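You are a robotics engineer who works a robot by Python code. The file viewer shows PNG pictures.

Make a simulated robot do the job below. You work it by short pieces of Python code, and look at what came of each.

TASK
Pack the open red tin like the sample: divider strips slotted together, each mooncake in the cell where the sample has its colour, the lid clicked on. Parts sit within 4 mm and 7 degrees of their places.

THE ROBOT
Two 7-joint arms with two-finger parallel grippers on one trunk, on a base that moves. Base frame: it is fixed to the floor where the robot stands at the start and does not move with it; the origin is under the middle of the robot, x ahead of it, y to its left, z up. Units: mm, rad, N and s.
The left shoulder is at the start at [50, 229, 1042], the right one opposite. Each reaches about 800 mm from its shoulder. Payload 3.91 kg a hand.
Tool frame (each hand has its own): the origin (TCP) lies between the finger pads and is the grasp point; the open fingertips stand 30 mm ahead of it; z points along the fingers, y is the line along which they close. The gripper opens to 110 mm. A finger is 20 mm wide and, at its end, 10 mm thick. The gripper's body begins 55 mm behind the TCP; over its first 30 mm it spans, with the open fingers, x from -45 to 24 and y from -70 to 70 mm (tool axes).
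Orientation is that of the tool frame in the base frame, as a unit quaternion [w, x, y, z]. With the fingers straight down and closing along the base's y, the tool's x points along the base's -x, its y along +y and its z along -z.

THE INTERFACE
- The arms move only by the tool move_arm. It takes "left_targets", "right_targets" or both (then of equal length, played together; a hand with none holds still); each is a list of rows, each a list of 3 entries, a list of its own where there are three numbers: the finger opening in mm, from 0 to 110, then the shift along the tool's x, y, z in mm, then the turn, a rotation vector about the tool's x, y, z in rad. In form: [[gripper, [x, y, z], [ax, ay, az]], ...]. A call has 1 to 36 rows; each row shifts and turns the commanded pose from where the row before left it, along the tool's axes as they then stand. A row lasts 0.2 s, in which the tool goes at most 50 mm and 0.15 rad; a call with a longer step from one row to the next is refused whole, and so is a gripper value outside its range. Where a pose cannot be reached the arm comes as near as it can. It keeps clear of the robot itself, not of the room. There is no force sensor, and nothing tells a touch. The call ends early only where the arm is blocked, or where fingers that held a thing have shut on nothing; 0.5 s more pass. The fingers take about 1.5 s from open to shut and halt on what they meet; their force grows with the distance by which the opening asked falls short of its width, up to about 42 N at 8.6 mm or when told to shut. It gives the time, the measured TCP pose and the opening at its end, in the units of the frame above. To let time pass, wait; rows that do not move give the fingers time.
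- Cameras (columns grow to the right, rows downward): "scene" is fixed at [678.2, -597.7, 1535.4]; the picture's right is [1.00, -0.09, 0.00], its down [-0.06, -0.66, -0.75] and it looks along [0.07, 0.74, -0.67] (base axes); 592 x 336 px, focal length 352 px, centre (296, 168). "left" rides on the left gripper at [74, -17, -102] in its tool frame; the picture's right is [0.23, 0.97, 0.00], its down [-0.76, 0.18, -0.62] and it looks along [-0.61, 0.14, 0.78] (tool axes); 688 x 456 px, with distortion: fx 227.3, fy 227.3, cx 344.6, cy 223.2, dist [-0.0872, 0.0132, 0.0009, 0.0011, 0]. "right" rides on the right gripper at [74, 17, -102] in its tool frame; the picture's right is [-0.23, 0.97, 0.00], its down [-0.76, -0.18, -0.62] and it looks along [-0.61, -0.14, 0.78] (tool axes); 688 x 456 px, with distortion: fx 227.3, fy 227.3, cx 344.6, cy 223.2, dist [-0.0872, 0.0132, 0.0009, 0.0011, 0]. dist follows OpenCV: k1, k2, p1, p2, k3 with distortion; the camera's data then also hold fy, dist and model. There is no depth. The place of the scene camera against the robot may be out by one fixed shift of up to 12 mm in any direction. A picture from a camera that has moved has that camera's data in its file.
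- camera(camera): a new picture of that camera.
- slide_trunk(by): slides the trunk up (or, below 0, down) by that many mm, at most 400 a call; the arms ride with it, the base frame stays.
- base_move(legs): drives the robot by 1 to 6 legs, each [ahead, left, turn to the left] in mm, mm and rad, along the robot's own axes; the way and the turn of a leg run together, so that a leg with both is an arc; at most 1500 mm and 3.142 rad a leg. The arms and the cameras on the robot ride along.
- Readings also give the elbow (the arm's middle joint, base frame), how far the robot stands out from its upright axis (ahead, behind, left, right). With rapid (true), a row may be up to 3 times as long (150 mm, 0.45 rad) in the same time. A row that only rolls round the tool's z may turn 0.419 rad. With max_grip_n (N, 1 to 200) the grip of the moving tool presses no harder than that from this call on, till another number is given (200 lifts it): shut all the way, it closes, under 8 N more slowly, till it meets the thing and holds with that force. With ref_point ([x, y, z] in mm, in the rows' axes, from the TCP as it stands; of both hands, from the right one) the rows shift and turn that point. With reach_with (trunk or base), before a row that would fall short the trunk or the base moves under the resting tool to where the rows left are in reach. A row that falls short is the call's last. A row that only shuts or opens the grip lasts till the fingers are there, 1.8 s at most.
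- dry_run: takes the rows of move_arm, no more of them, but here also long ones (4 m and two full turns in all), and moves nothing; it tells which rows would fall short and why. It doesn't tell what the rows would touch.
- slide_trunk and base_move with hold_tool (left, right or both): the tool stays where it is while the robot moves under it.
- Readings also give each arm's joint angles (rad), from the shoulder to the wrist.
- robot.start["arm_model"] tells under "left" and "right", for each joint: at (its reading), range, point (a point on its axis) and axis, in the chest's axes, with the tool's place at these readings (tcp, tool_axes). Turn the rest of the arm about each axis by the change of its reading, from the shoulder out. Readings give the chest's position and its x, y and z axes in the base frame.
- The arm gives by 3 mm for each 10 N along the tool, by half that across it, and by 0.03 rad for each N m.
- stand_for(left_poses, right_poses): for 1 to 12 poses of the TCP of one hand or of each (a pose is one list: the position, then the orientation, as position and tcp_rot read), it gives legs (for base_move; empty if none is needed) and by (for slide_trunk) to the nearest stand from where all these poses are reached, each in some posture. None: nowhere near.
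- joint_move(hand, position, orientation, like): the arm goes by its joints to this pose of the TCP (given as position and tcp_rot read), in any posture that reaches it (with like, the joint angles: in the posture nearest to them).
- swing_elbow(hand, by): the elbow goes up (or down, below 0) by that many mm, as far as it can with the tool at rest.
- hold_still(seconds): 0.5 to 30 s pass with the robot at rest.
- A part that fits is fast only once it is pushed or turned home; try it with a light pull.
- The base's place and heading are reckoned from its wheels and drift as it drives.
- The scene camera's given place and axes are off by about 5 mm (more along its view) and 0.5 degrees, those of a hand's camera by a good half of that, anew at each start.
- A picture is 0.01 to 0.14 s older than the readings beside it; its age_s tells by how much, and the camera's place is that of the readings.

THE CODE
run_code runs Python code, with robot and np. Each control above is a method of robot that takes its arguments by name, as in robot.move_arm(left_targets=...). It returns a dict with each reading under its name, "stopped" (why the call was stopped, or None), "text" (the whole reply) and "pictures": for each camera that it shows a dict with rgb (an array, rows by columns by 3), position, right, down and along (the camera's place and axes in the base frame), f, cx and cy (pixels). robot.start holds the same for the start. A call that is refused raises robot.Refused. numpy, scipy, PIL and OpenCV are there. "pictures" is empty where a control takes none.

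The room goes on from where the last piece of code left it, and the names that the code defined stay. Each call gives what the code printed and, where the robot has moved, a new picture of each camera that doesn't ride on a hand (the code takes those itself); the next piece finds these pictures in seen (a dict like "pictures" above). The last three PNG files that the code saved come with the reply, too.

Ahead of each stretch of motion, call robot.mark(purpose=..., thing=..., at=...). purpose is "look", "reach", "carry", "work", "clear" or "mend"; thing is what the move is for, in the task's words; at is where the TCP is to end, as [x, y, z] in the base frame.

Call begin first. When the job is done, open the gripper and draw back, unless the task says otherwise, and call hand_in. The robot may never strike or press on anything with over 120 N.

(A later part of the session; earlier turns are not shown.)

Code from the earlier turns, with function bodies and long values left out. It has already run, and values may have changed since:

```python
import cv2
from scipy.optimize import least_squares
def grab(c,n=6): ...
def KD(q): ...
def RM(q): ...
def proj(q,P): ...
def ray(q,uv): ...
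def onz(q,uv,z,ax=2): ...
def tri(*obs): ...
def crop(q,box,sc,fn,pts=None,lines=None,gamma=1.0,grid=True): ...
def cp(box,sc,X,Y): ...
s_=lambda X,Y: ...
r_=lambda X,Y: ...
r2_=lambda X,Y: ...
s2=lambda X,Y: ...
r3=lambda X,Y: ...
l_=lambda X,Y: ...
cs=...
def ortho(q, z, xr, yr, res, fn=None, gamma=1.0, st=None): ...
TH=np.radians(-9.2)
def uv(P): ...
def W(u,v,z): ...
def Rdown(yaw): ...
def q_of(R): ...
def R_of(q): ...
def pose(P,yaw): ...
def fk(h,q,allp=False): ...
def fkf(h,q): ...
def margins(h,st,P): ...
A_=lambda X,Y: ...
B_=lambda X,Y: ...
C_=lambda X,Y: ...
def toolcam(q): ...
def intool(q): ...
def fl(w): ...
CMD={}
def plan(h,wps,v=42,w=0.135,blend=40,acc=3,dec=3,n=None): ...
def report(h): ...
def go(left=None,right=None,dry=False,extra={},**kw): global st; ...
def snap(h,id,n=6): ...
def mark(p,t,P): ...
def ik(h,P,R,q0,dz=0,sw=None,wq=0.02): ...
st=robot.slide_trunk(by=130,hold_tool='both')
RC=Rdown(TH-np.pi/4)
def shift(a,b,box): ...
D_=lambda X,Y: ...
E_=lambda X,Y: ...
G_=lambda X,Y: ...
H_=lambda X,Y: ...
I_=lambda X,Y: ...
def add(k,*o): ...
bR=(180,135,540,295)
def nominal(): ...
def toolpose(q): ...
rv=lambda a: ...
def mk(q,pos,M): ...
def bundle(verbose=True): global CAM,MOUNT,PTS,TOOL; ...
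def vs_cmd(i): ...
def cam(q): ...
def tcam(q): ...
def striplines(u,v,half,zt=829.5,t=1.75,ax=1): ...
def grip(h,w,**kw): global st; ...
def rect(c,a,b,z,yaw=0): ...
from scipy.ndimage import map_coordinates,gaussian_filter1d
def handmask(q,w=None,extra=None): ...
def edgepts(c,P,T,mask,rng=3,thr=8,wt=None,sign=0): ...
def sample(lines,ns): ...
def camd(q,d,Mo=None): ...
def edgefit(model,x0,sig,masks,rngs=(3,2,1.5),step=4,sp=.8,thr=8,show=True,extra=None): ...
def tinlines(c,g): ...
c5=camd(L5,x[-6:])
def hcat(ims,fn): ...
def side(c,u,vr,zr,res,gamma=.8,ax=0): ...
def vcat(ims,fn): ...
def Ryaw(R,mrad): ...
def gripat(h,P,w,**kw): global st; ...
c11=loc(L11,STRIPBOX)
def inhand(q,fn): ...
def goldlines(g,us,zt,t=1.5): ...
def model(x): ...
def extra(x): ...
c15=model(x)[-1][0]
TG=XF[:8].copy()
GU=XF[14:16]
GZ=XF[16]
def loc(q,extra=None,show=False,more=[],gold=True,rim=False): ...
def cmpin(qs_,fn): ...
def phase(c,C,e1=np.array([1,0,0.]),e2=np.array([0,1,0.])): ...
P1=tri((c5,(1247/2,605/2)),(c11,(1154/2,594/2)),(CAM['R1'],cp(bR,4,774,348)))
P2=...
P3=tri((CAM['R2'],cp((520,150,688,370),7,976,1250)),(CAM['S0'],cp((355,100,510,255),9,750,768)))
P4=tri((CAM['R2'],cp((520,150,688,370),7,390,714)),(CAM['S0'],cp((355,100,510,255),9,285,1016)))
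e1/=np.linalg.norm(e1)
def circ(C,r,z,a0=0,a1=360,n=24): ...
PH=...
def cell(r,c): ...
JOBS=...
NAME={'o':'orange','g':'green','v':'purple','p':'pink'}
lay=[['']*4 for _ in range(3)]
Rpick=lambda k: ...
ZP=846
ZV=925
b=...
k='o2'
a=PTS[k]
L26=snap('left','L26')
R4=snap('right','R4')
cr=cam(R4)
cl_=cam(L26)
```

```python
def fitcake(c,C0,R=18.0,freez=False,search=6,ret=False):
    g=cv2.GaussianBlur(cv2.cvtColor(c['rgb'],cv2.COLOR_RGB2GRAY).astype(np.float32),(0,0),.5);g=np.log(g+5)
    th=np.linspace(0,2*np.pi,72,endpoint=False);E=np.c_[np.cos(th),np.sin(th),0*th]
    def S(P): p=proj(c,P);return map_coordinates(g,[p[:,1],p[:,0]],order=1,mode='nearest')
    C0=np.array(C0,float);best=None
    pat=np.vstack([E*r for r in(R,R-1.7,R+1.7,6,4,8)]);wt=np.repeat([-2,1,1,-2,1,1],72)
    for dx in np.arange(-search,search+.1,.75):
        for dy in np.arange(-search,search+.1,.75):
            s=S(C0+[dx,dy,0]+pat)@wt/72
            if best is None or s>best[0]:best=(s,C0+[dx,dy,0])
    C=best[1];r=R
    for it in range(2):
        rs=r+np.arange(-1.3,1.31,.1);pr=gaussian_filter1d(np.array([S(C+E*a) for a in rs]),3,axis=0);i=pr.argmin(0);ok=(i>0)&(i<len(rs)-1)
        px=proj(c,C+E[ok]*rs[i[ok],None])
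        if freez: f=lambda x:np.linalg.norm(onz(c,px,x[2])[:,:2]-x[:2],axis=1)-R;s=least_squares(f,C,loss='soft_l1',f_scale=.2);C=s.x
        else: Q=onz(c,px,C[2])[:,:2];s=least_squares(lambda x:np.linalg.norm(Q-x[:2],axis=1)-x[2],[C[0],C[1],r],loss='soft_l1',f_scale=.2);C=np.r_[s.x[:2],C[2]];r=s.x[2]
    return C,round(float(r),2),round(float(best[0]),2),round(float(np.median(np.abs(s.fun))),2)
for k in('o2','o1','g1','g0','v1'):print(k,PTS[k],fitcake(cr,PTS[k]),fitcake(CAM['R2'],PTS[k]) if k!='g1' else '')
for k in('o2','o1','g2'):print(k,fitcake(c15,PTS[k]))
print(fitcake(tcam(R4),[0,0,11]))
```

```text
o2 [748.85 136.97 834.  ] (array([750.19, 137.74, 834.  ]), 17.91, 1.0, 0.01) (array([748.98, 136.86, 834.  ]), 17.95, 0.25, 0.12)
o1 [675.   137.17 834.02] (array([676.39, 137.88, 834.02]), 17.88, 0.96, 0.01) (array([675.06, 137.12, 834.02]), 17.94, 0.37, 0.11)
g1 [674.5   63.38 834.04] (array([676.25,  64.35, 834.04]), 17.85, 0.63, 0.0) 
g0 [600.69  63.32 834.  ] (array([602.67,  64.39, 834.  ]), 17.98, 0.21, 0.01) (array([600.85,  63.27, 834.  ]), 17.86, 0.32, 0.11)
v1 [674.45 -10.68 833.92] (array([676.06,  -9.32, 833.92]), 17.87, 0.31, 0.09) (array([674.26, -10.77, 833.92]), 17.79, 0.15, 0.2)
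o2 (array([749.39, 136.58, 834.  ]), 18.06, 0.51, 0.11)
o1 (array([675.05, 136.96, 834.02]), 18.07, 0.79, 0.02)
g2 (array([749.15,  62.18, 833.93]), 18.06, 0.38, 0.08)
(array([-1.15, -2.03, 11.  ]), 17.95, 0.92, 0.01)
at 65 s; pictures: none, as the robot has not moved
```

```python
RING=17.95
def inh(q,z=11.5): 
    C,_,s,e=fitcake(tcam(q),[0,0,z],R=RING,freez=True);print('  cake in hand',C,s,e);return C
def whitelines(g,vs,zt,t=1.5):
    L=[];Rz=rv([0,0,g[2]/1000])
    for v_ in vs:
        for s in(1,-1): L.append(tuple(np.array([g[0],g[1],zt])+Rz@[e,v_+s*t,0] for e in(-98,98)))
    return L
WV=[-70.3,-0.5,70.]
PLACED={}
HELD=[[25*np.cos(t),25*np.sin(t),z] for t in np.linspace(0,6.28,16) for z in(10,45)]
def locR(q,show=False):
    m=handmask(q,extra=HELD);c0=camd(q,np.zeros(6))
    for b in PLACED.values():
        P=np.array([[b[0]+26*np.cos(t),b[1]+26*np.sin(t),z] for t in np.linspace(0,6.28,16) for z in(825,838)])
        X=(P-c0['position'])@RM(c0).T
        if (X[:,2]>.35*np.linalg.norm(X,axis=1)).all(): cv2.fillConvexPoly(m,cv2.convexHull(proj(c0,P).round().astype(np.int32)),0)
    def model(x): c=camd(q,x[:6]);return [(c,tinlines(c,TG)[:4]+goldlines(TG,GU,GZ)+whitelines(TG,x[6:9],GZ))]
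    x,sd=edgefit(model,[0]*6+WV,[.8,.8,.8,1.2,1.2,1.5,.3,.3,.3],[m],show=show,thr=6,rngs=(3,2,1.25))
    c=camd(q,x[:6]);P,Rt=c['tool'];cm=q['cmd']
    print('  ',q['id'],'fit d',x,'tool',P,'-cmd',P-uv(cm[0]));return c
C=inh(R4)
Pg=CMD['right'][0]+CMD['right'][1].apply([C[0],C[1],0])
gripat('right',Pg,0,max_grip_n=14)
R5=snap('right','R5');C=inh(R5);cam(R5);vs_cmd('R5')
assert 40<st['right_width']<50
OFF=np.array([0.8,2.0,-1.2])
b=cell(2,0);mark('carry','orange mooncake',W(*b,848))
go(right=[(Pg+[0,0,ZV-ZP],None,None),(W(*(np.r_[b,ZV]-OFF)),RC,None),(W(*(np.r_[b,889]-OFF)),None,None)],v=42,blend=[35,22],acc=3,dec=4)
R6=snap('right','R6');C=inh(R6);cr=locR(R6,True)
crop(cr,(0,0,688,456),2,'r.png',lines=tinlines(cr,TG)[:4]+whitelines(TG,WV,GZ))
```

```text
cake in hand [-1.16 -2.04 11.02] 1.0 0.01
right t 65.8 cmd [748.51 134.65 846.  ] read-cmd [1.34 1.69 0.  ] mrad [-1.44  2.44  0.35] w 52.4 stopped None | q [1.332, 1.059, -1.712, 1.831, -1.782, 1.269, -1.744] elbow [ 527.29  -41.33 1127.7 ] chest [420.5, 403.0, 1171.5]
  cake in hand [ 0.87 -0.19 11.  ] 0.86 0.02
R5 tool [750.09 135.94 845.59] -cmd [ 1.58  1.28 -0.41] mrad [-1.01  1.81  0.94]
Traceback (most recent call last):
  File "code43", line 27, in <module>
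    assert 40<st['right_width']<50
           ^^^^^^^^^^^^^^^^^^^^^^^
AssertionError
at 66 s; pictures: scene
```

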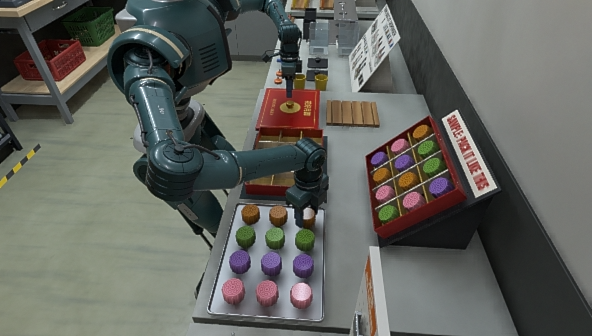

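```python
R5=snap('right','R5');C=inh(R5)
crop(tcam(R5),(240,120,460,270),6,'r.png',gamma=.7,lines=fl(46))
```

```text
cake in hand [ 0.84 -0.37 11.03] 0.91 0.01
at 66 s; pictures: r.png
```

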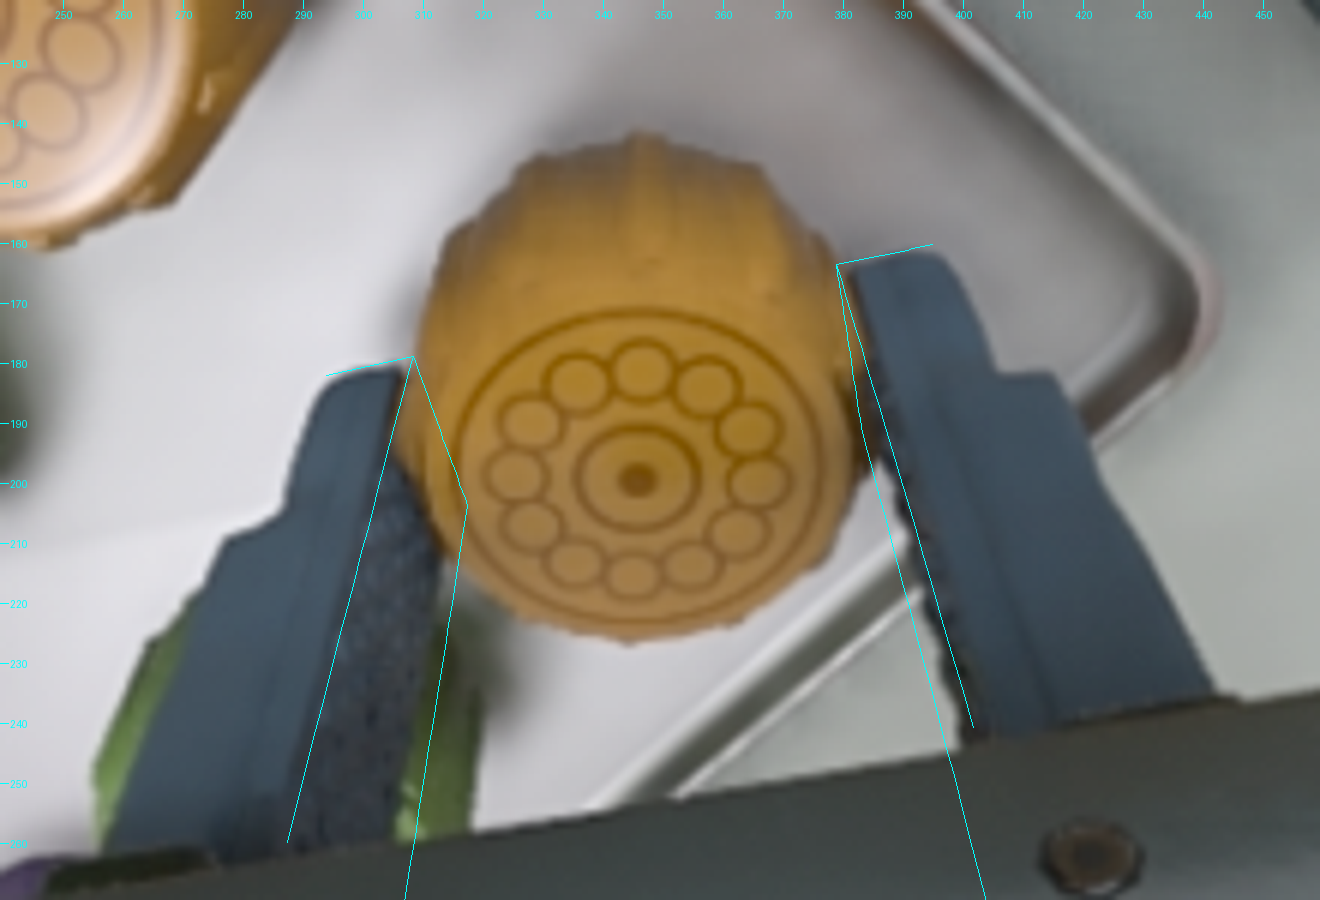

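```python
OFF=np.array([1.5,2.0,-1.0])
b=cell(2,0);mark('carry','orange mooncake',W(*b,848))
go(right=[(Pg+[0,0,ZV-ZP],None,None),(W(*(np.r_[b,ZV]-OFF)),RC,None),(W(*(np.r_[b,889]-OFF)),None,None)],v=42,blend=[35,22],acc=4,dec=4)
R6=snap('right','R6');C=inh(R6);cr=locR(R6,True)
crop(cr,(0,0,688,456),2,'r.png',lines=tinlines(cr,TG)[:4]+whitelines(TG,WV,GZ))
```

```text
right t 69.4 cmd [748.04 472.74 890.  ] read-cmd [ 1.21  0.64 -1.8 ] mrad [-1.9   0.61 -1.  ] w 48.0 stopped None | q [1.398, 0.147, -1.669, 1.621, -1.747, 1.461, -0.937] elbow [ 683.86  184.71 1119.7 ] chest [419.9, 401.3, 1173.0]
  cake in hand [ 0.78 -0.37 11.09] 0.93 0.01
  R6 (397, np.float64(0.17520175621036957))
   R6 fit d [ -0.11   0.75   0.99  -1.36   0.76  -1.01 -70.4   -0.17  70.09] tool [748.86 474.44 890.34] -cmd [0.82 1.7  0.34]
at 69 s; pictures: scene, r.png
```

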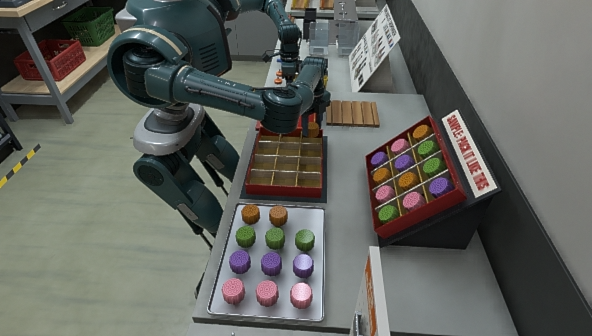

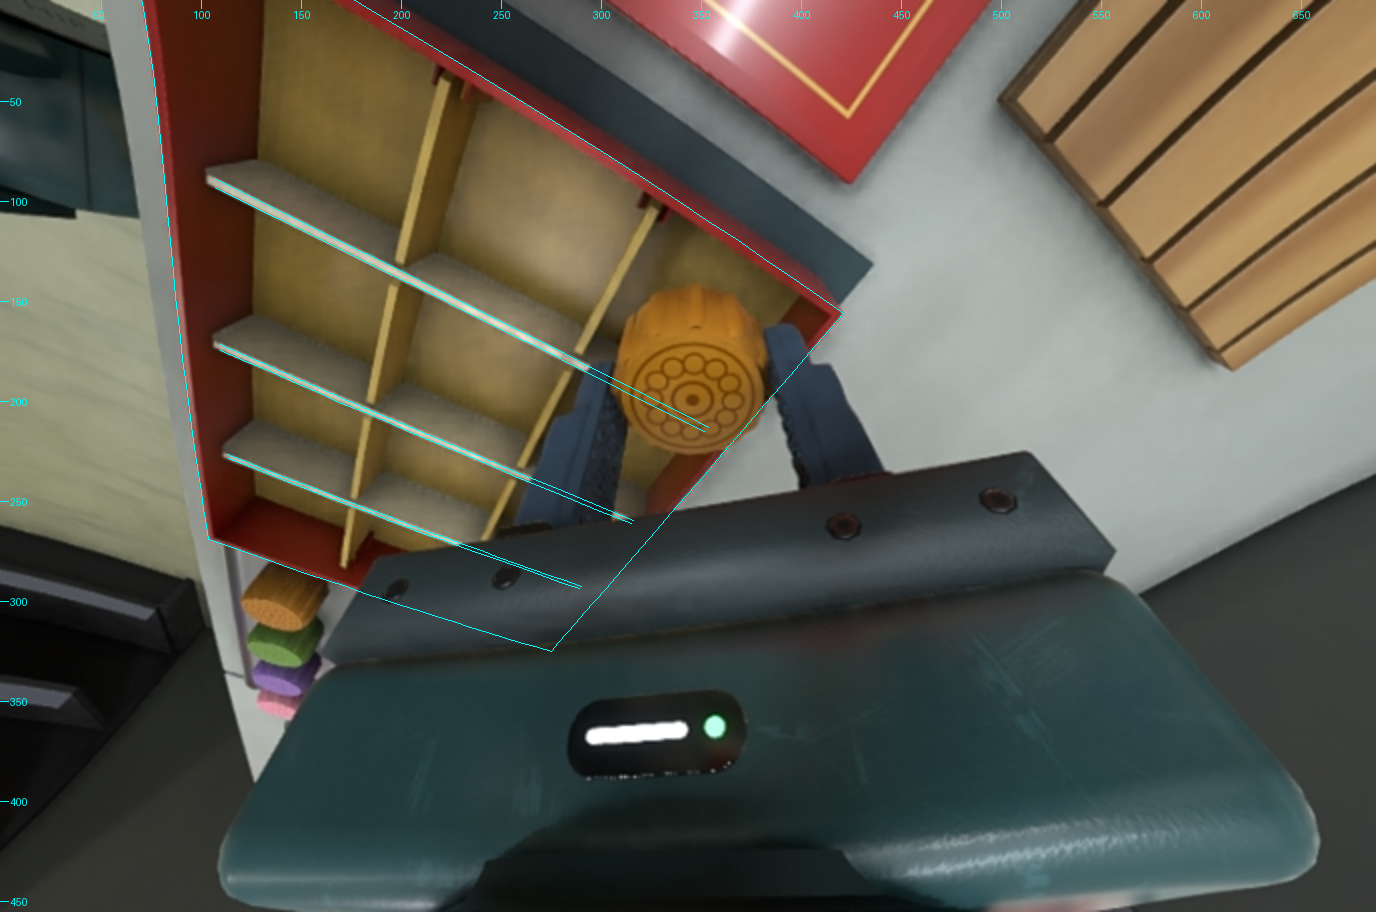

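```python
P=uv(CMD['right'][0])+[1.3,0,0]
go(right=[(W(P[0],P[1],882),None,None),(W(P[0],P[1],846.5),None,None)],v=12,blend=4,acc=2,dec=3)
R7=snap('right','R7');C=inh(R7);cr=locR(R7,True);print('cake',cr['tool'][0]+cr['tool'][1]@C,'target',b)
crop(cr,(60,0,560,290),3,'r.png',gamma=.8)
```

```text
right t 70.8 cmd [749.34 472.74 846.5 ] read-cmd [0.8  0.78 1.4 ] mrad [ 0.  0. -1.] w 48.0 stopped None | q [1.333, 0.133, -1.723, 1.566, -1.81, 1.395, -0.96] elbow [ 678.2   185.31 1097.5 ] chest [419.5, 401.2, 1173.1]
  cake in hand [ 0.73 -0.39 11.12] 0.92 0.01
  R7 (367, np.float64(0.16483643659002048))
   R7 fit d [  0.46   0.26   0.8   -1.6    0.31  -1.56 -70.42  -0.13  70.17] tool [750.84 473.93 848.58] -cmd [1.51 1.19 2.08]
cake [750.05 474.14 837.45] target [749.54 474.74]
at 71 s; pictures: scene, r.png
```

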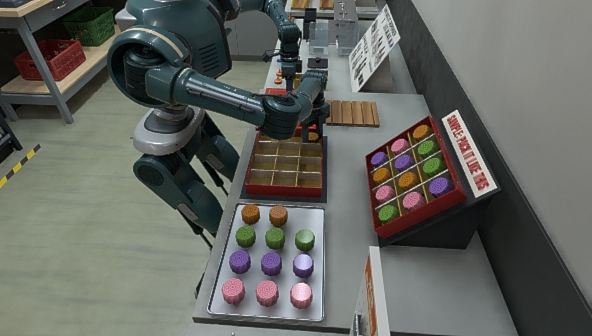

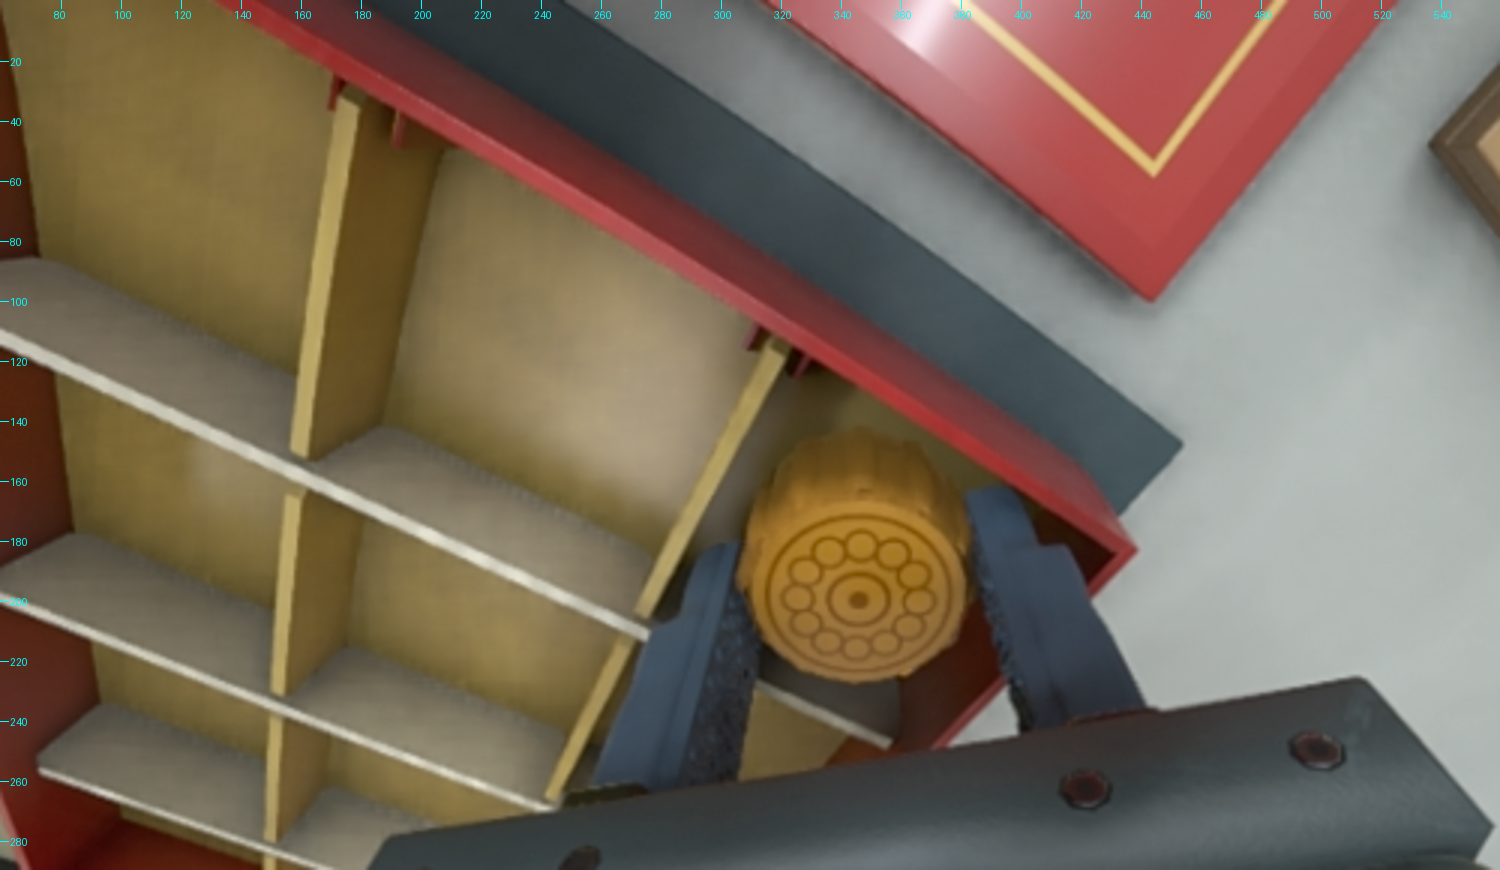

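```python
def go2(h,segs,pre=[],post=[],**extra):
    global st
    save=list(CMD[h]);rows=list(pre)
    for wps,kw in segs:
        r,CMD[h]=plan(h,wps,**kw);rows+=r
    rows+=post;end=list(CMD[h]);end[2]=rows[-1][0];CMD[h]=save
    t=robot.dry_run(**{h+'_targets':rows})['text'];assert 'every row is in reach' in t,t
    st=robot.move_arm(**{h+'_targets':rows},**extra);CMD[h]=end;report(h)
    if st['stopped']: print(st['text']); raise RuntimeError('stopped: %s'%st['stopped'])
FINAL={}
def release(j):
    k,r,c=JOBS[j];b=cell(r,c)
    mark('clear',NAME[k[0]]+' mooncake',W(*b,900))
    grip('right',52)
    q=snap('right','Rrel'+k,4);C=inh(q);c_=locR(q);P=c_['tool'][0]+c_['tool'][1]@C;FINAL[k]=P;PLACED[k]=b
    print('  RELEASED',k,'off',P[:2]-b,'top',P[2],'phase',phase(c_,P));assert st['right_width']>50;return c_
OFFT=np.array([0.5,1.2,-0.8])
def fetch(j):
    global CH
    k,r,c=JOBS[j];a=PTS[k];P0=uv(CMD['right'][0]);t=np.r_[a[:2],ZP-.5]-OFFT
    mark('reach',NAME[k[0]]+' mooncake',W(a[0],a[1],ZP))
    go2('right',[([(W(P0[0],P0[1],878),None,52)],dict(v=22,acc=2,dec=1)),
                 ([(W(P0[0],P0[1],915),None,52),(W(t[0],t[1],910),Rpick(k),62),(W(*t),None,62)],dict(v=42,blend=[25,30],acc=1.3,dec=4))])
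    q=snap('right','Rpre'+k,4);C=inh(q);assert np.hypot(*C[:2])<5 and abs(C[2]-11.5)<3
    shut=[[0,[0,0,0],[0,0,0]]]
    if np.hypot(*C[:2])>1.3:
        Pg=CMD['right'][0]+CMD['right'][1].apply([C[0]*.8,C[1]*.8,0]);go2('right',[([(Pg,None,57)],dict(acc=1,dec=1))],post=shut,max_grip_n=14)
    else: grip('right',0,max_grip_n=14)
    q=snap('right','Rg'+k,4);CH=inh(q);assert 45<st['right_width']<50
OFFP=np.array([1.3,1.3])
def place(j):
    k,r,c=JOBS[j];b=cell(r,c);P0=uv(CMD['right'][0])
    t=b-OFFP-.7*uv(RC.apply([CH[0],CH[1],0]))[:2];z=837.4+CH[2]-1.7
    mark('carry',NAME[k[0]]+' mooncake',W(*b,z))
    go2('right',[([(W(P0[0],P0[1],ZV),None,None),(W(*t,ZV),RC,None),(W(*t,890),None,None)],dict(v=42,blend=[35,24],acc=3,dec=3)),
                 ([(W(*t,z),None,None)],dict(v=13,acc=1,dec=3))])
    q=snap('right','Rp'+k,4);C=inh(q);c_=locR(q);P=c_['tool'][0]+c_['tool'][1]@C
    print('  SET',k,'off',P[:2]-b,'top',P[2]);return c_,P-np.r_[b,837.4]
c_=release(0);crop(c_,(160,60,500,280),4,'r0.png',gamma=.8)
fetch(1);c_,e=place(1)
crop(c_,(0,0,688,300),2,'r.png',gamma=.8)
```

```text
right t 71.5 cmd [749.34 472.74 846.5 ] read-cmd [ 0.7  -0.45 -1.2 ] mrad [ 0.  0. -1.] w 52.1 stopped None | q [1.33, 0.133, -1.724, 1.564, -1.813, 1.391, -0.96] elbow [ 682.65  188.47 1096.3 ] chest [419.7, 401.2, 1173.0]
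  cake in hand [ 0.71 -0.37  8.87] 0.94 0.02
   Rrelo2 fit d [  0.34   1.08  -0.14  -1.35   1.56  -1.09 -70.45  -0.11  69.9 ] tool [750.65 473.98 846.04] -cmd [ 1.31  1.24 -0.46]
  RELEASED o2 off [ 0.34 -0.55] top 837.167648170526 phase (-0.2, 6.44)
right t 74.7 cmd [674.5  135.97 846.3 ] read-cmd [2.02 2.16 0.  ] mrad [ 1.58 -2.35  0.22] w 62.2 stopped None | q [1.339, 1.237, -1.796, 2.108, -1.88, 1.232, -1.74] elbow [ 477.2  -61.7 1138.5] chest [419.8, 401.2, 1172.7]
  cake in hand [-0.34 -0.46 11.21] 0.9 0.01
right t 76.4 cmd [674.5  135.97 846.3 ] read-cmd [ 1.54  1.99 -0.3 ] mrad [ 1.2  -4.31  0.22] w 47.8 stopped None | q [1.34, 1.237, -1.794, 2.11, -1.878, 1.234, -1.74] elbow [ 477.2  -61.7 1138.5] chest [419.8, 401.2, 1172.7]
  cake in hand [-0.33 -0.33 11.89] 0.86 0.09
right t 79.5 cmd [677.81 333.98 847.59] read-cmd [-0.09  1.28  2.91] mrad [4.42 0.67 1.69] w 47.8 stopped None | q [1.312, 0.632, -1.765, 2.093, -1.929, 1.379, -0.918] elbow [ 621.37   45.83 1103.  ] chest [418.8, 401.7, 1171.9]
  cake in hand [-0.27 -0.32 11.82] 0.9 0.02
   Rpo1 fit d [ -0.28   0.73  -0.52  -1.22  -0.63   0.28 -70.43  -0.13  69.46] tool [677.17 336.24 849.45] -cmd [-0.63  2.25  1.86]
  SET o1 off [-1.97  0.89] top 837.6326496592678
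at 79 s; pictures: scene, r0.png, r.png
```

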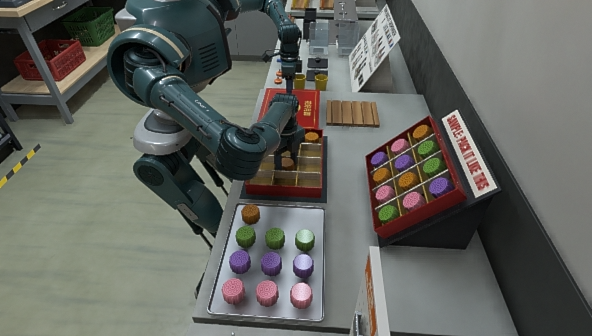

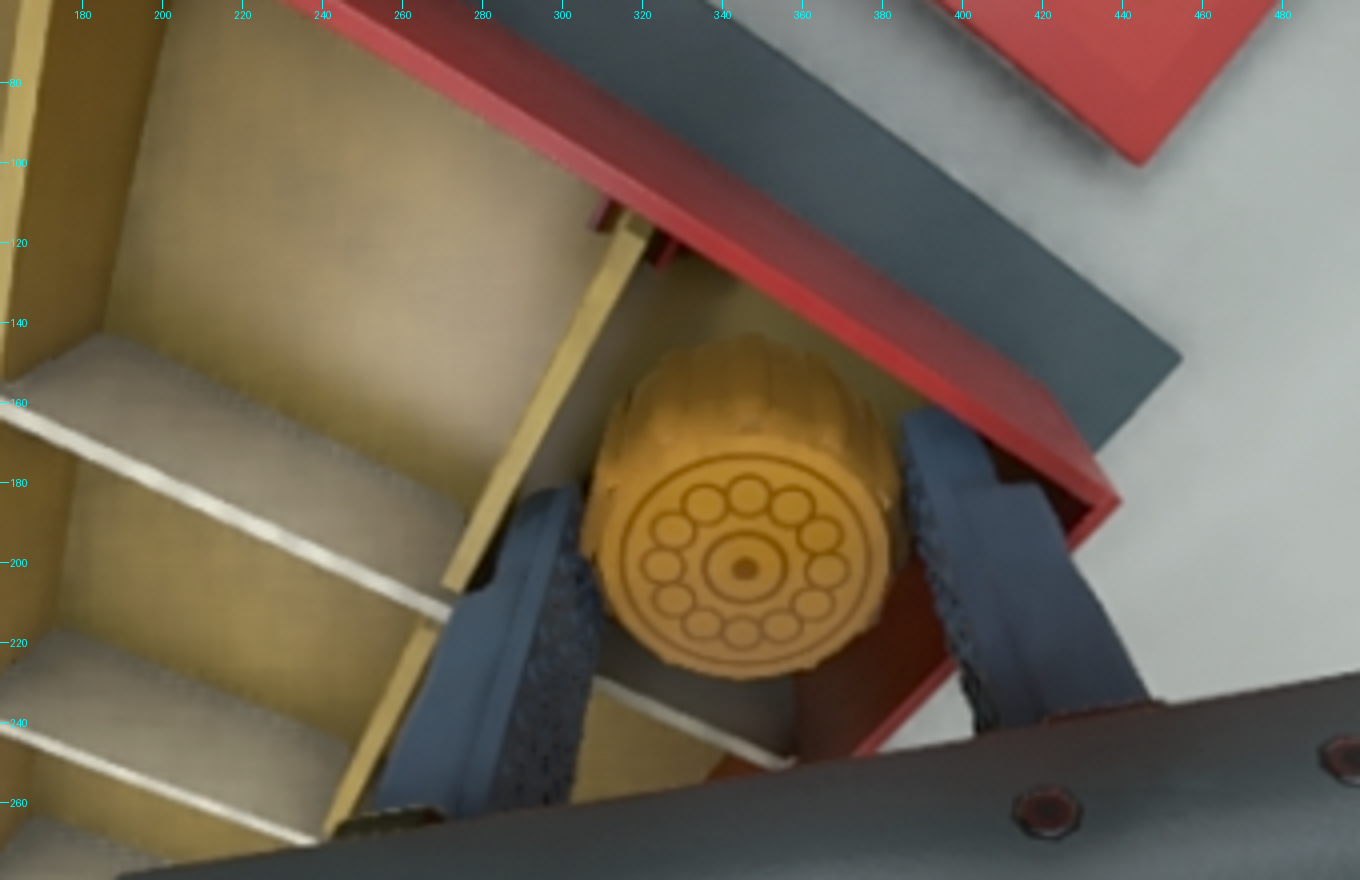

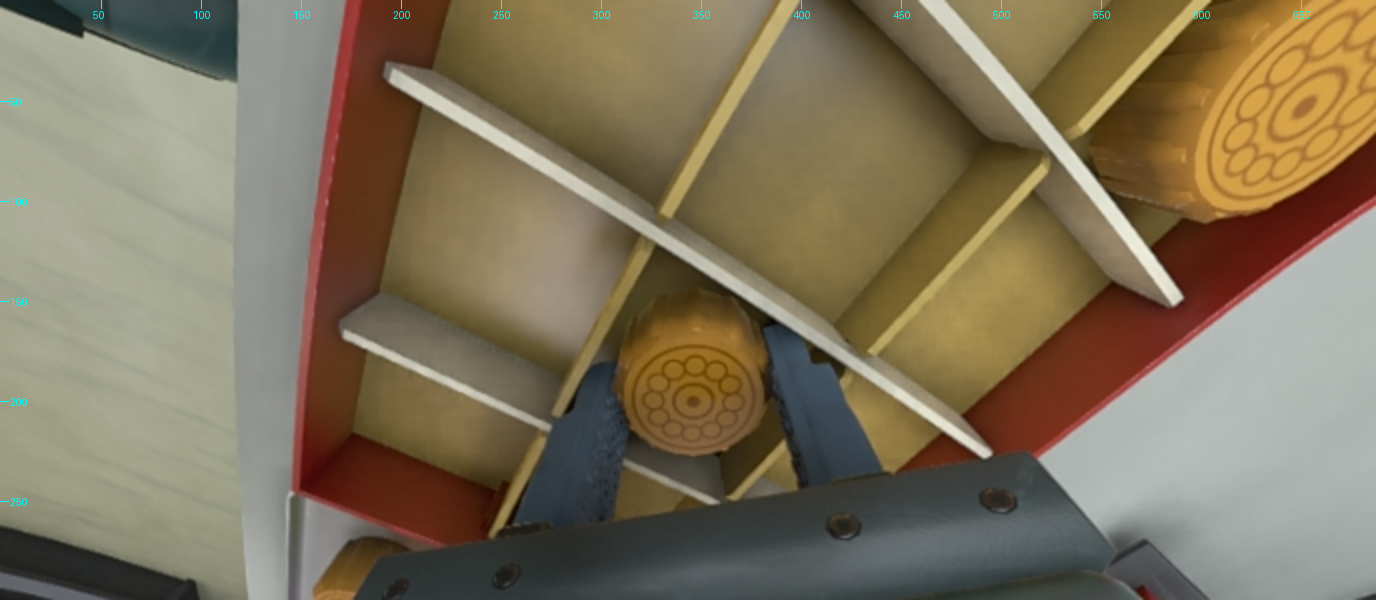

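```python
def centre(j,e):
    k,r,c=JOBS[j];b=cell(r,c);P=uv(CMD['right'][0])+[-e[0],-e[1],0.5]
    go2('right',[([(W(*P),None,None)],dict(acc=1,dec=1))])
    q=snap('right','Rp'+k,4);C=inh(q);c_=locR(q);P=c_['tool'][0]+c_['tool'][1]@C
    print('  CENTRED',k,'off',P[:2]-b,'top',P[2]);return c_,P-np.r_[b,837.4]
c_,e=centre(1,e);assert np.hypot(*e[:2])<1.8
c_=release(1);crop(c_,(160,60,500,280),4,'r0.png',gamma=.8)
OFFP=np.array([0.1,1.9])
fetch(2);c_,e=place(2)
crop(c_,(0,0,688,300),2,'r.png',gamma=.8)
```

```text
right t 79.9 cmd [679.78 333.1  848.09] read-cmd [-0.11  0.76  0.71] mrad [4.42 0.67 1.69] w 47.8 stopped None | q [1.312, 0.632, -1.763, 2.087, -1.925, 1.377, -0.925] elbow [ 621.37   45.83 1103.  ] chest [418.9, 401.7, 1171.8]
  cake in hand [-0.24 -0.32 11.77] 0.9 0.01
   Rpo1 fit d [ -0.61   0.31   0.16  -0.76   0.19  -1.7  -70.94  -0.99  70.94] tool [678.61 334.98 849.06] -cmd [-1.17  1.88  0.98]
  CENTRED o1 off [-0.57 -0.31] top 837.2902568907282
right t 80.5 cmd [679.78 333.1  848.09] read-cmd [ 0.69  0.79 -0.99] mrad [4.42 0.67 1.69] w 51.6 stopped None | q [1.309, 0.632, -1.766, 2.08, -1.927, 1.374, -0.93] elbow [ 620.55   43.37 1101.  ] chest [419.2, 401.6, 1171.7]
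  cake in hand [ 1.33 -0.45  9.33] 0.95 0.01
   Rrelo1 fit d [ -0.37   0.74   0.1   -0.82   0.37  -0.61 -70.6   -0.46  69.98] tool [680.03 334.66 846.92] -cmd [ 0.25  1.56 -1.16]
  RELEASED o1 off [-0.36  0.36] top 837.601592842637 phase (0.0, 5.06)
right t 83.2 cmd [600.43 135.96 846.3 ] read-cmd [-0.56  1.93 -0.9 ] mrad [ 7.61 -2.47 -1.95] w 61.9 stopped None | q [1.255, 1.422, -1.819, 2.346, -2.016, 1.211, -1.419] elbow [ 419.2   -73.83 1144.6 ] chest [419.2, 401.5, 1171.8]
  cake in hand [-1.43  0.07 11.59] 0.93 0.01
right t 84.6 cmd [601.28 135.18 846.3 ] read-cmd [1.21 2.21 0.1 ] mrad [ 7.61 -2.47 -1.95] w 48.1 stopped None | q [1.257, 1.422, -1.815, 2.34, -2.012, 1.211, -1.424] elbow [ 419.2   -73.83 1144.6 ] chest [419.3, 401.5, 1171.8]
  cake in hand [ 0.29 -0.28 11.51] 0.84 0.09
right t 88.0 cmd [609.51 403.27 847.21] read-cmd [1.66 1.35 1.09] mrad [ 7.62 -2.46 -3.7 ] w 48.1 stopped None | q [1.288, 0.389, -1.824, 2.19, -2.0, 1.438, -0.565] elbow [ 654.12  111.31 1084.3 ] chest [419.2, 401.5, 1171.5]
  cake in hand [ 0.24 -0.3  11.58] 0.82 0.05
   Rpo0 fit d [  0.26   0.63   0.82  -0.12  -0.19   2.01 -70.3   -0.35  69.62] tool [610.74 405.41 848.71] -cmd [1.23 2.14 1.5 ]
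  SET o0 off [1.07 0.26] top 837.1241324469682
at 88 s; pictures: scene, r0.png, r.png
```

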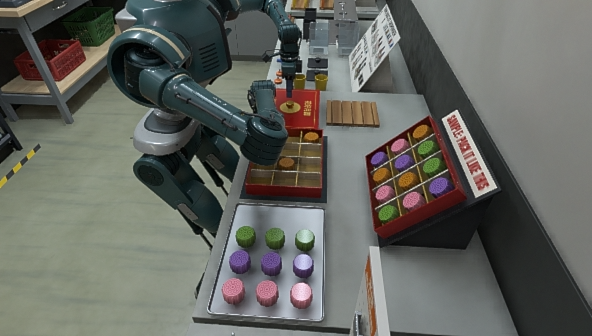

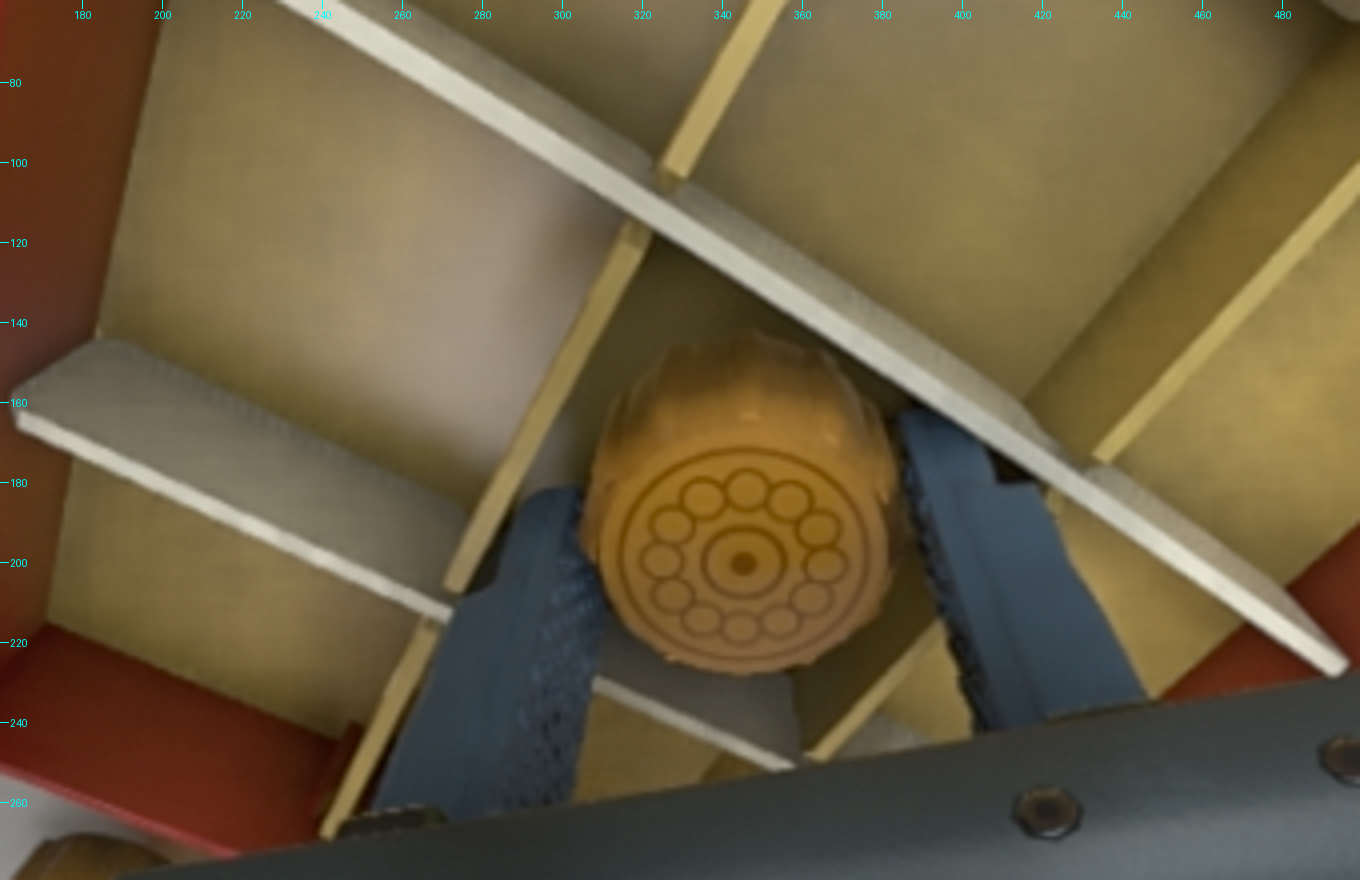

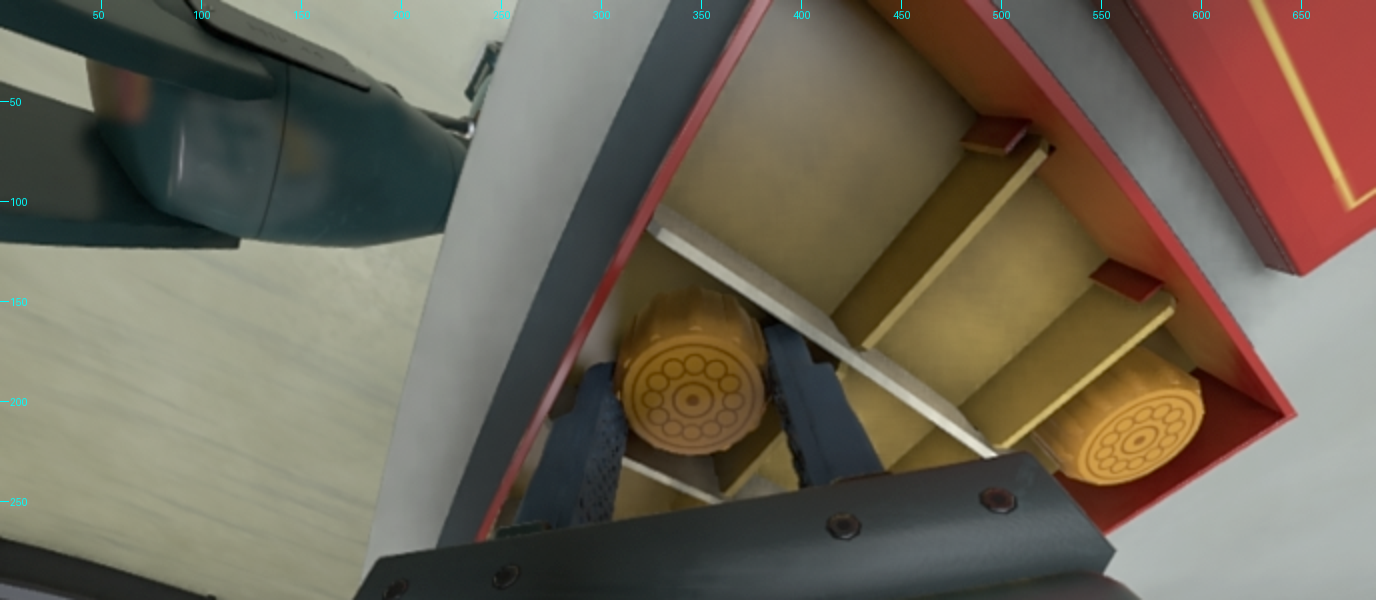

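```python
OFFP=np.array([0.7,1.8]);OFFT=np.array([0.4,1.6,-0.8])
def cycle(j):
    release(j-1);fetch(j);c_,e=place(j)
    assert abs(e[2])<1.6 and np.hypot(*e[:2])<3.5,e
    if np.abs(e[:2]).max()>1.5: c_,e=centre(j,e);assert np.hypot(*e[:2])<2
    crop(c_,(0,0,688,300),2,'r%d.png'%(j%3),gamma=.8)
for j in(3,4,5):cycle(j)
```

```text
right t 88.6 cmd [609.51 403.27 847.21] read-cmd [-0.04  2.5  -1.91] mrad [ 2.58 -5.04 -1.  ] w 51.9 stopped None | q [1.285, 0.389, -1.827, 2.187, -2.007, 1.436, -0.567] elbow [ 656.1   113.46 1084.7 ] chest [419.3, 401.6, 1171.4]
  cake in hand [ 0.13 -0.36  9.28] 0.86 0.01
   Rrelo0 fit d [  0.69   0.67   0.91   0.03  -0.08   0.21 -70.3   -0.42  69.78] tool [610.19 405.88 846.86] -cmd [ 0.69  2.62 -0.35]
  RELEASED o0 off [0.56 0.58] top 837.5796128828722 phase (0.0, 4.32)
right t 91.9 cmd [600.29  61.72 846.3 ] read-cmd [ 0.15  1.38 -1.9 ] mrad [ 1.82 -0.83 -1.95] w 61.9 stopped None | q [1.253, 1.6, -1.787, 2.22, -1.904, 1.147, -1.511] elbow [ 367.5   -76.73 1164.6 ] chest [419.2, 401.6, 1171.5]
  cake in hand [-1.03  1.15 11.93] 0.78 0.01
right t 93.3 cmd [601.5   61.51 846.3 ] read-cmd [-0.68  1.66 -0.4 ] mrad [ 1.82 -0.83 -1.95] w 47.7 stopped None | q [1.253, 1.595, -1.785, 2.217, -1.902, 1.148, -1.51] elbow [ 370.56  -78.77 1162.  ] chest [419.3, 401.5, 1171.5]
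  cake in hand [-0.22 -0.3  11.38] 0.72 0.01
right t 96.3 cmd [608.23 263.63 847.08] read-cmd [0.25 2.48 1.22] mrad [-3.13 -3.19 -3.7 ] w 47.7 stopped None | q [1.29, 0.932, -1.854, 2.374, -2.065, 1.356, -0.908] elbow [ 552.71  -19.99 1111.9 ] chest [419.3, 402.6, 1173.5]
  cake in hand [-0.5  -0.39 11.69] 0.68 0.09
   Rpg0 fit d [  1.05   1.46  -0.01  -0.53   0.96  -1.35 -70.4   -0.61  70.  ] tool [609.97 267.17 848.58] -cmd [1.73 3.54 1.5 ]
  SET g0 off [1.17 1.31] top 836.8884683702778
right t 96.9 cmd [608.23 263.63 847.08] read-cmd [ 1.04  3.21 -1.38] mrad [ 1.29 -2.52 -2.78] w 51.9 stopped None | q [1.283, 0.935, -1.857, 2.37, -2.073, 1.346, -0.911] elbow [ 555.22  -19.28 1111.8 ] chest [419.7, 402.6, 1173.1]
  cake in hand [-0.86 -0.66  8.48] 0.65 0.05
   Rrelg0 fit d [  0.46   0.97   0.24  -0.47   0.54  -1.12 -70.21  -0.73  70.  ] tool [609.9  267.43 845.43] -cmd [ 1.67  3.8  -1.65]
  RELEASED g0 off [1.16 1.2 ] top 836.9489010628234 phase (0.1, 3.92)
right t 99.8 cmd [674.1   61.78 846.3 ] read-cmd [ 0.98 -0.45 -1.2 ] mrad [ 3.02  3.29 -0.25] w 61.6 stopped None | q [1.304, 1.386, -1.745, 1.993, -1.803, 1.196, -1.845] elbow [ 434.06  -73.65 1151.3 ] chest [419.7, 402.5, 1173.2]
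  cake in hand [-0.29  0.99 11.03] 0.92 0.01
right t 101.2 cmd [674.1   61.78 846.3 ] read-cmd [ 0.98 -0.45 -1.3 ] mrad [ 4.95  2.74 -0.25] w 47.7 stopped None | q [1.304, 1.386, -1.745, 1.993, -1.803, 1.196, -1.847] elbow [ 434.06  -73.65 1151.3 ] chest [419.7, 402.5, 1173.2]
  cake in hand [-0.29 -0.28 10.81] 0.84 0.01
right t 105.1 cmd [748.62 403.23 846.51] read-cmd [0.68 1.07 2.09] mrad [4.42 0.67 0.78] w 47.7 stopped None | q [1.368, 0.342, -1.763, 1.726, -1.803, 1.347, -1.004] elbow [ 667.87  123.37 1109.1 ] chest [419.4, 401.3, 1171.5]
  cake in hand [-0.37 -0.33 10.94] 0.86 0.01
   Rpg1 fit d [ -0.41   0.04  -0.03  -1.96   0.93  -2.72 -70.69  -1.37  71.01] tool [749.31 404.2  848.16] -cmd [0.69 0.97 1.65]
  SET g1 off [ 0.01 -1.03] top 837.2122413907155
right t 105.7 cmd [748.62 403.23 846.51] read-cmd [0.58 1.67 0.59] mrad [4.42 0.67 0.78] w 51.6 stopped None | q [1.368, 0.342, -1.763, 1.724, -1.805, 1.346, -1.004] elbow [ 668.7   122.59 1110.6 ] chest [419.6, 401.3, 1171.3]
  cake in hand [-0.58 -0.35  9.8 ] 0.89 0.02
   Rrelg1 fit d [  0.33   0.38   0.17  -3.83   2.37  -0.75 -70.5   -0.61  69.52] tool [749.49 405.75 847.16] -cmd [0.87 2.52 0.65]
  RELEASED g1 off [0.31 0.34] top 837.3689538843176 phase (0.1, 5.51)
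right t 109.0 cmd [748.23  61.69 846.3 ] read-cmd [-0.43  0.37 -1.6 ] mrad [ 2.83  3.46 -6.1 ] w 60.6 stopped None | q [1.372, 1.18, -1.758, 1.726, -1.705, 1.222, -2.033] elbow [ 493.45  -57.55 1143.9 ] chest [419.7, 401.4, 1171.5]
  cake in hand [ 0.12  0.96 11.55] 0.93 0.02
right t 110.2 cmd [748.23  61.69 846.3 ] read-cmd [1.28 1.66 0.6 ] mrad [ 3.47 -2.83 -4.25] w 47.8 stopped None | q [1.372, 1.185, -1.756, 1.735, -1.71, 1.216, -2.028] elbow [ 495.01  -57.19 1142.6 ] chest [419.7, 401.4, 1171.4]
  cake in hand [-0.67 -0.28 11.95] 0.8 0.09
right t 113.7 cmd [748.21 333.41 847.65] read-cmd [0.11 1.23 1.25] mrad [ 3.19 -3.13 -1.  ] w 47.8 stopped None | q [1.375, 0.557, -1.765, 1.84, -1.819, 1.33, -1.101] elbow [ 640.41   65.23 1115.6 ] chest [419.6, 401.6, 1172.4]
  cake in hand [-0.76 -0.32 12.06] 0.78 0.09
   Rpg2 fit d [ -0.81   0.3    0.44  -1.5    0.93  -2.27 -70.7   -1.19  70.76] tool [747.93 334.96 849.04] -cmd [-0.28  1.54  1.39]
  SET g2 off [-0.82 -0.54] top 836.9837001270705
at 114 s; pictures: scene, r0.png, r1.png, r2.png
```

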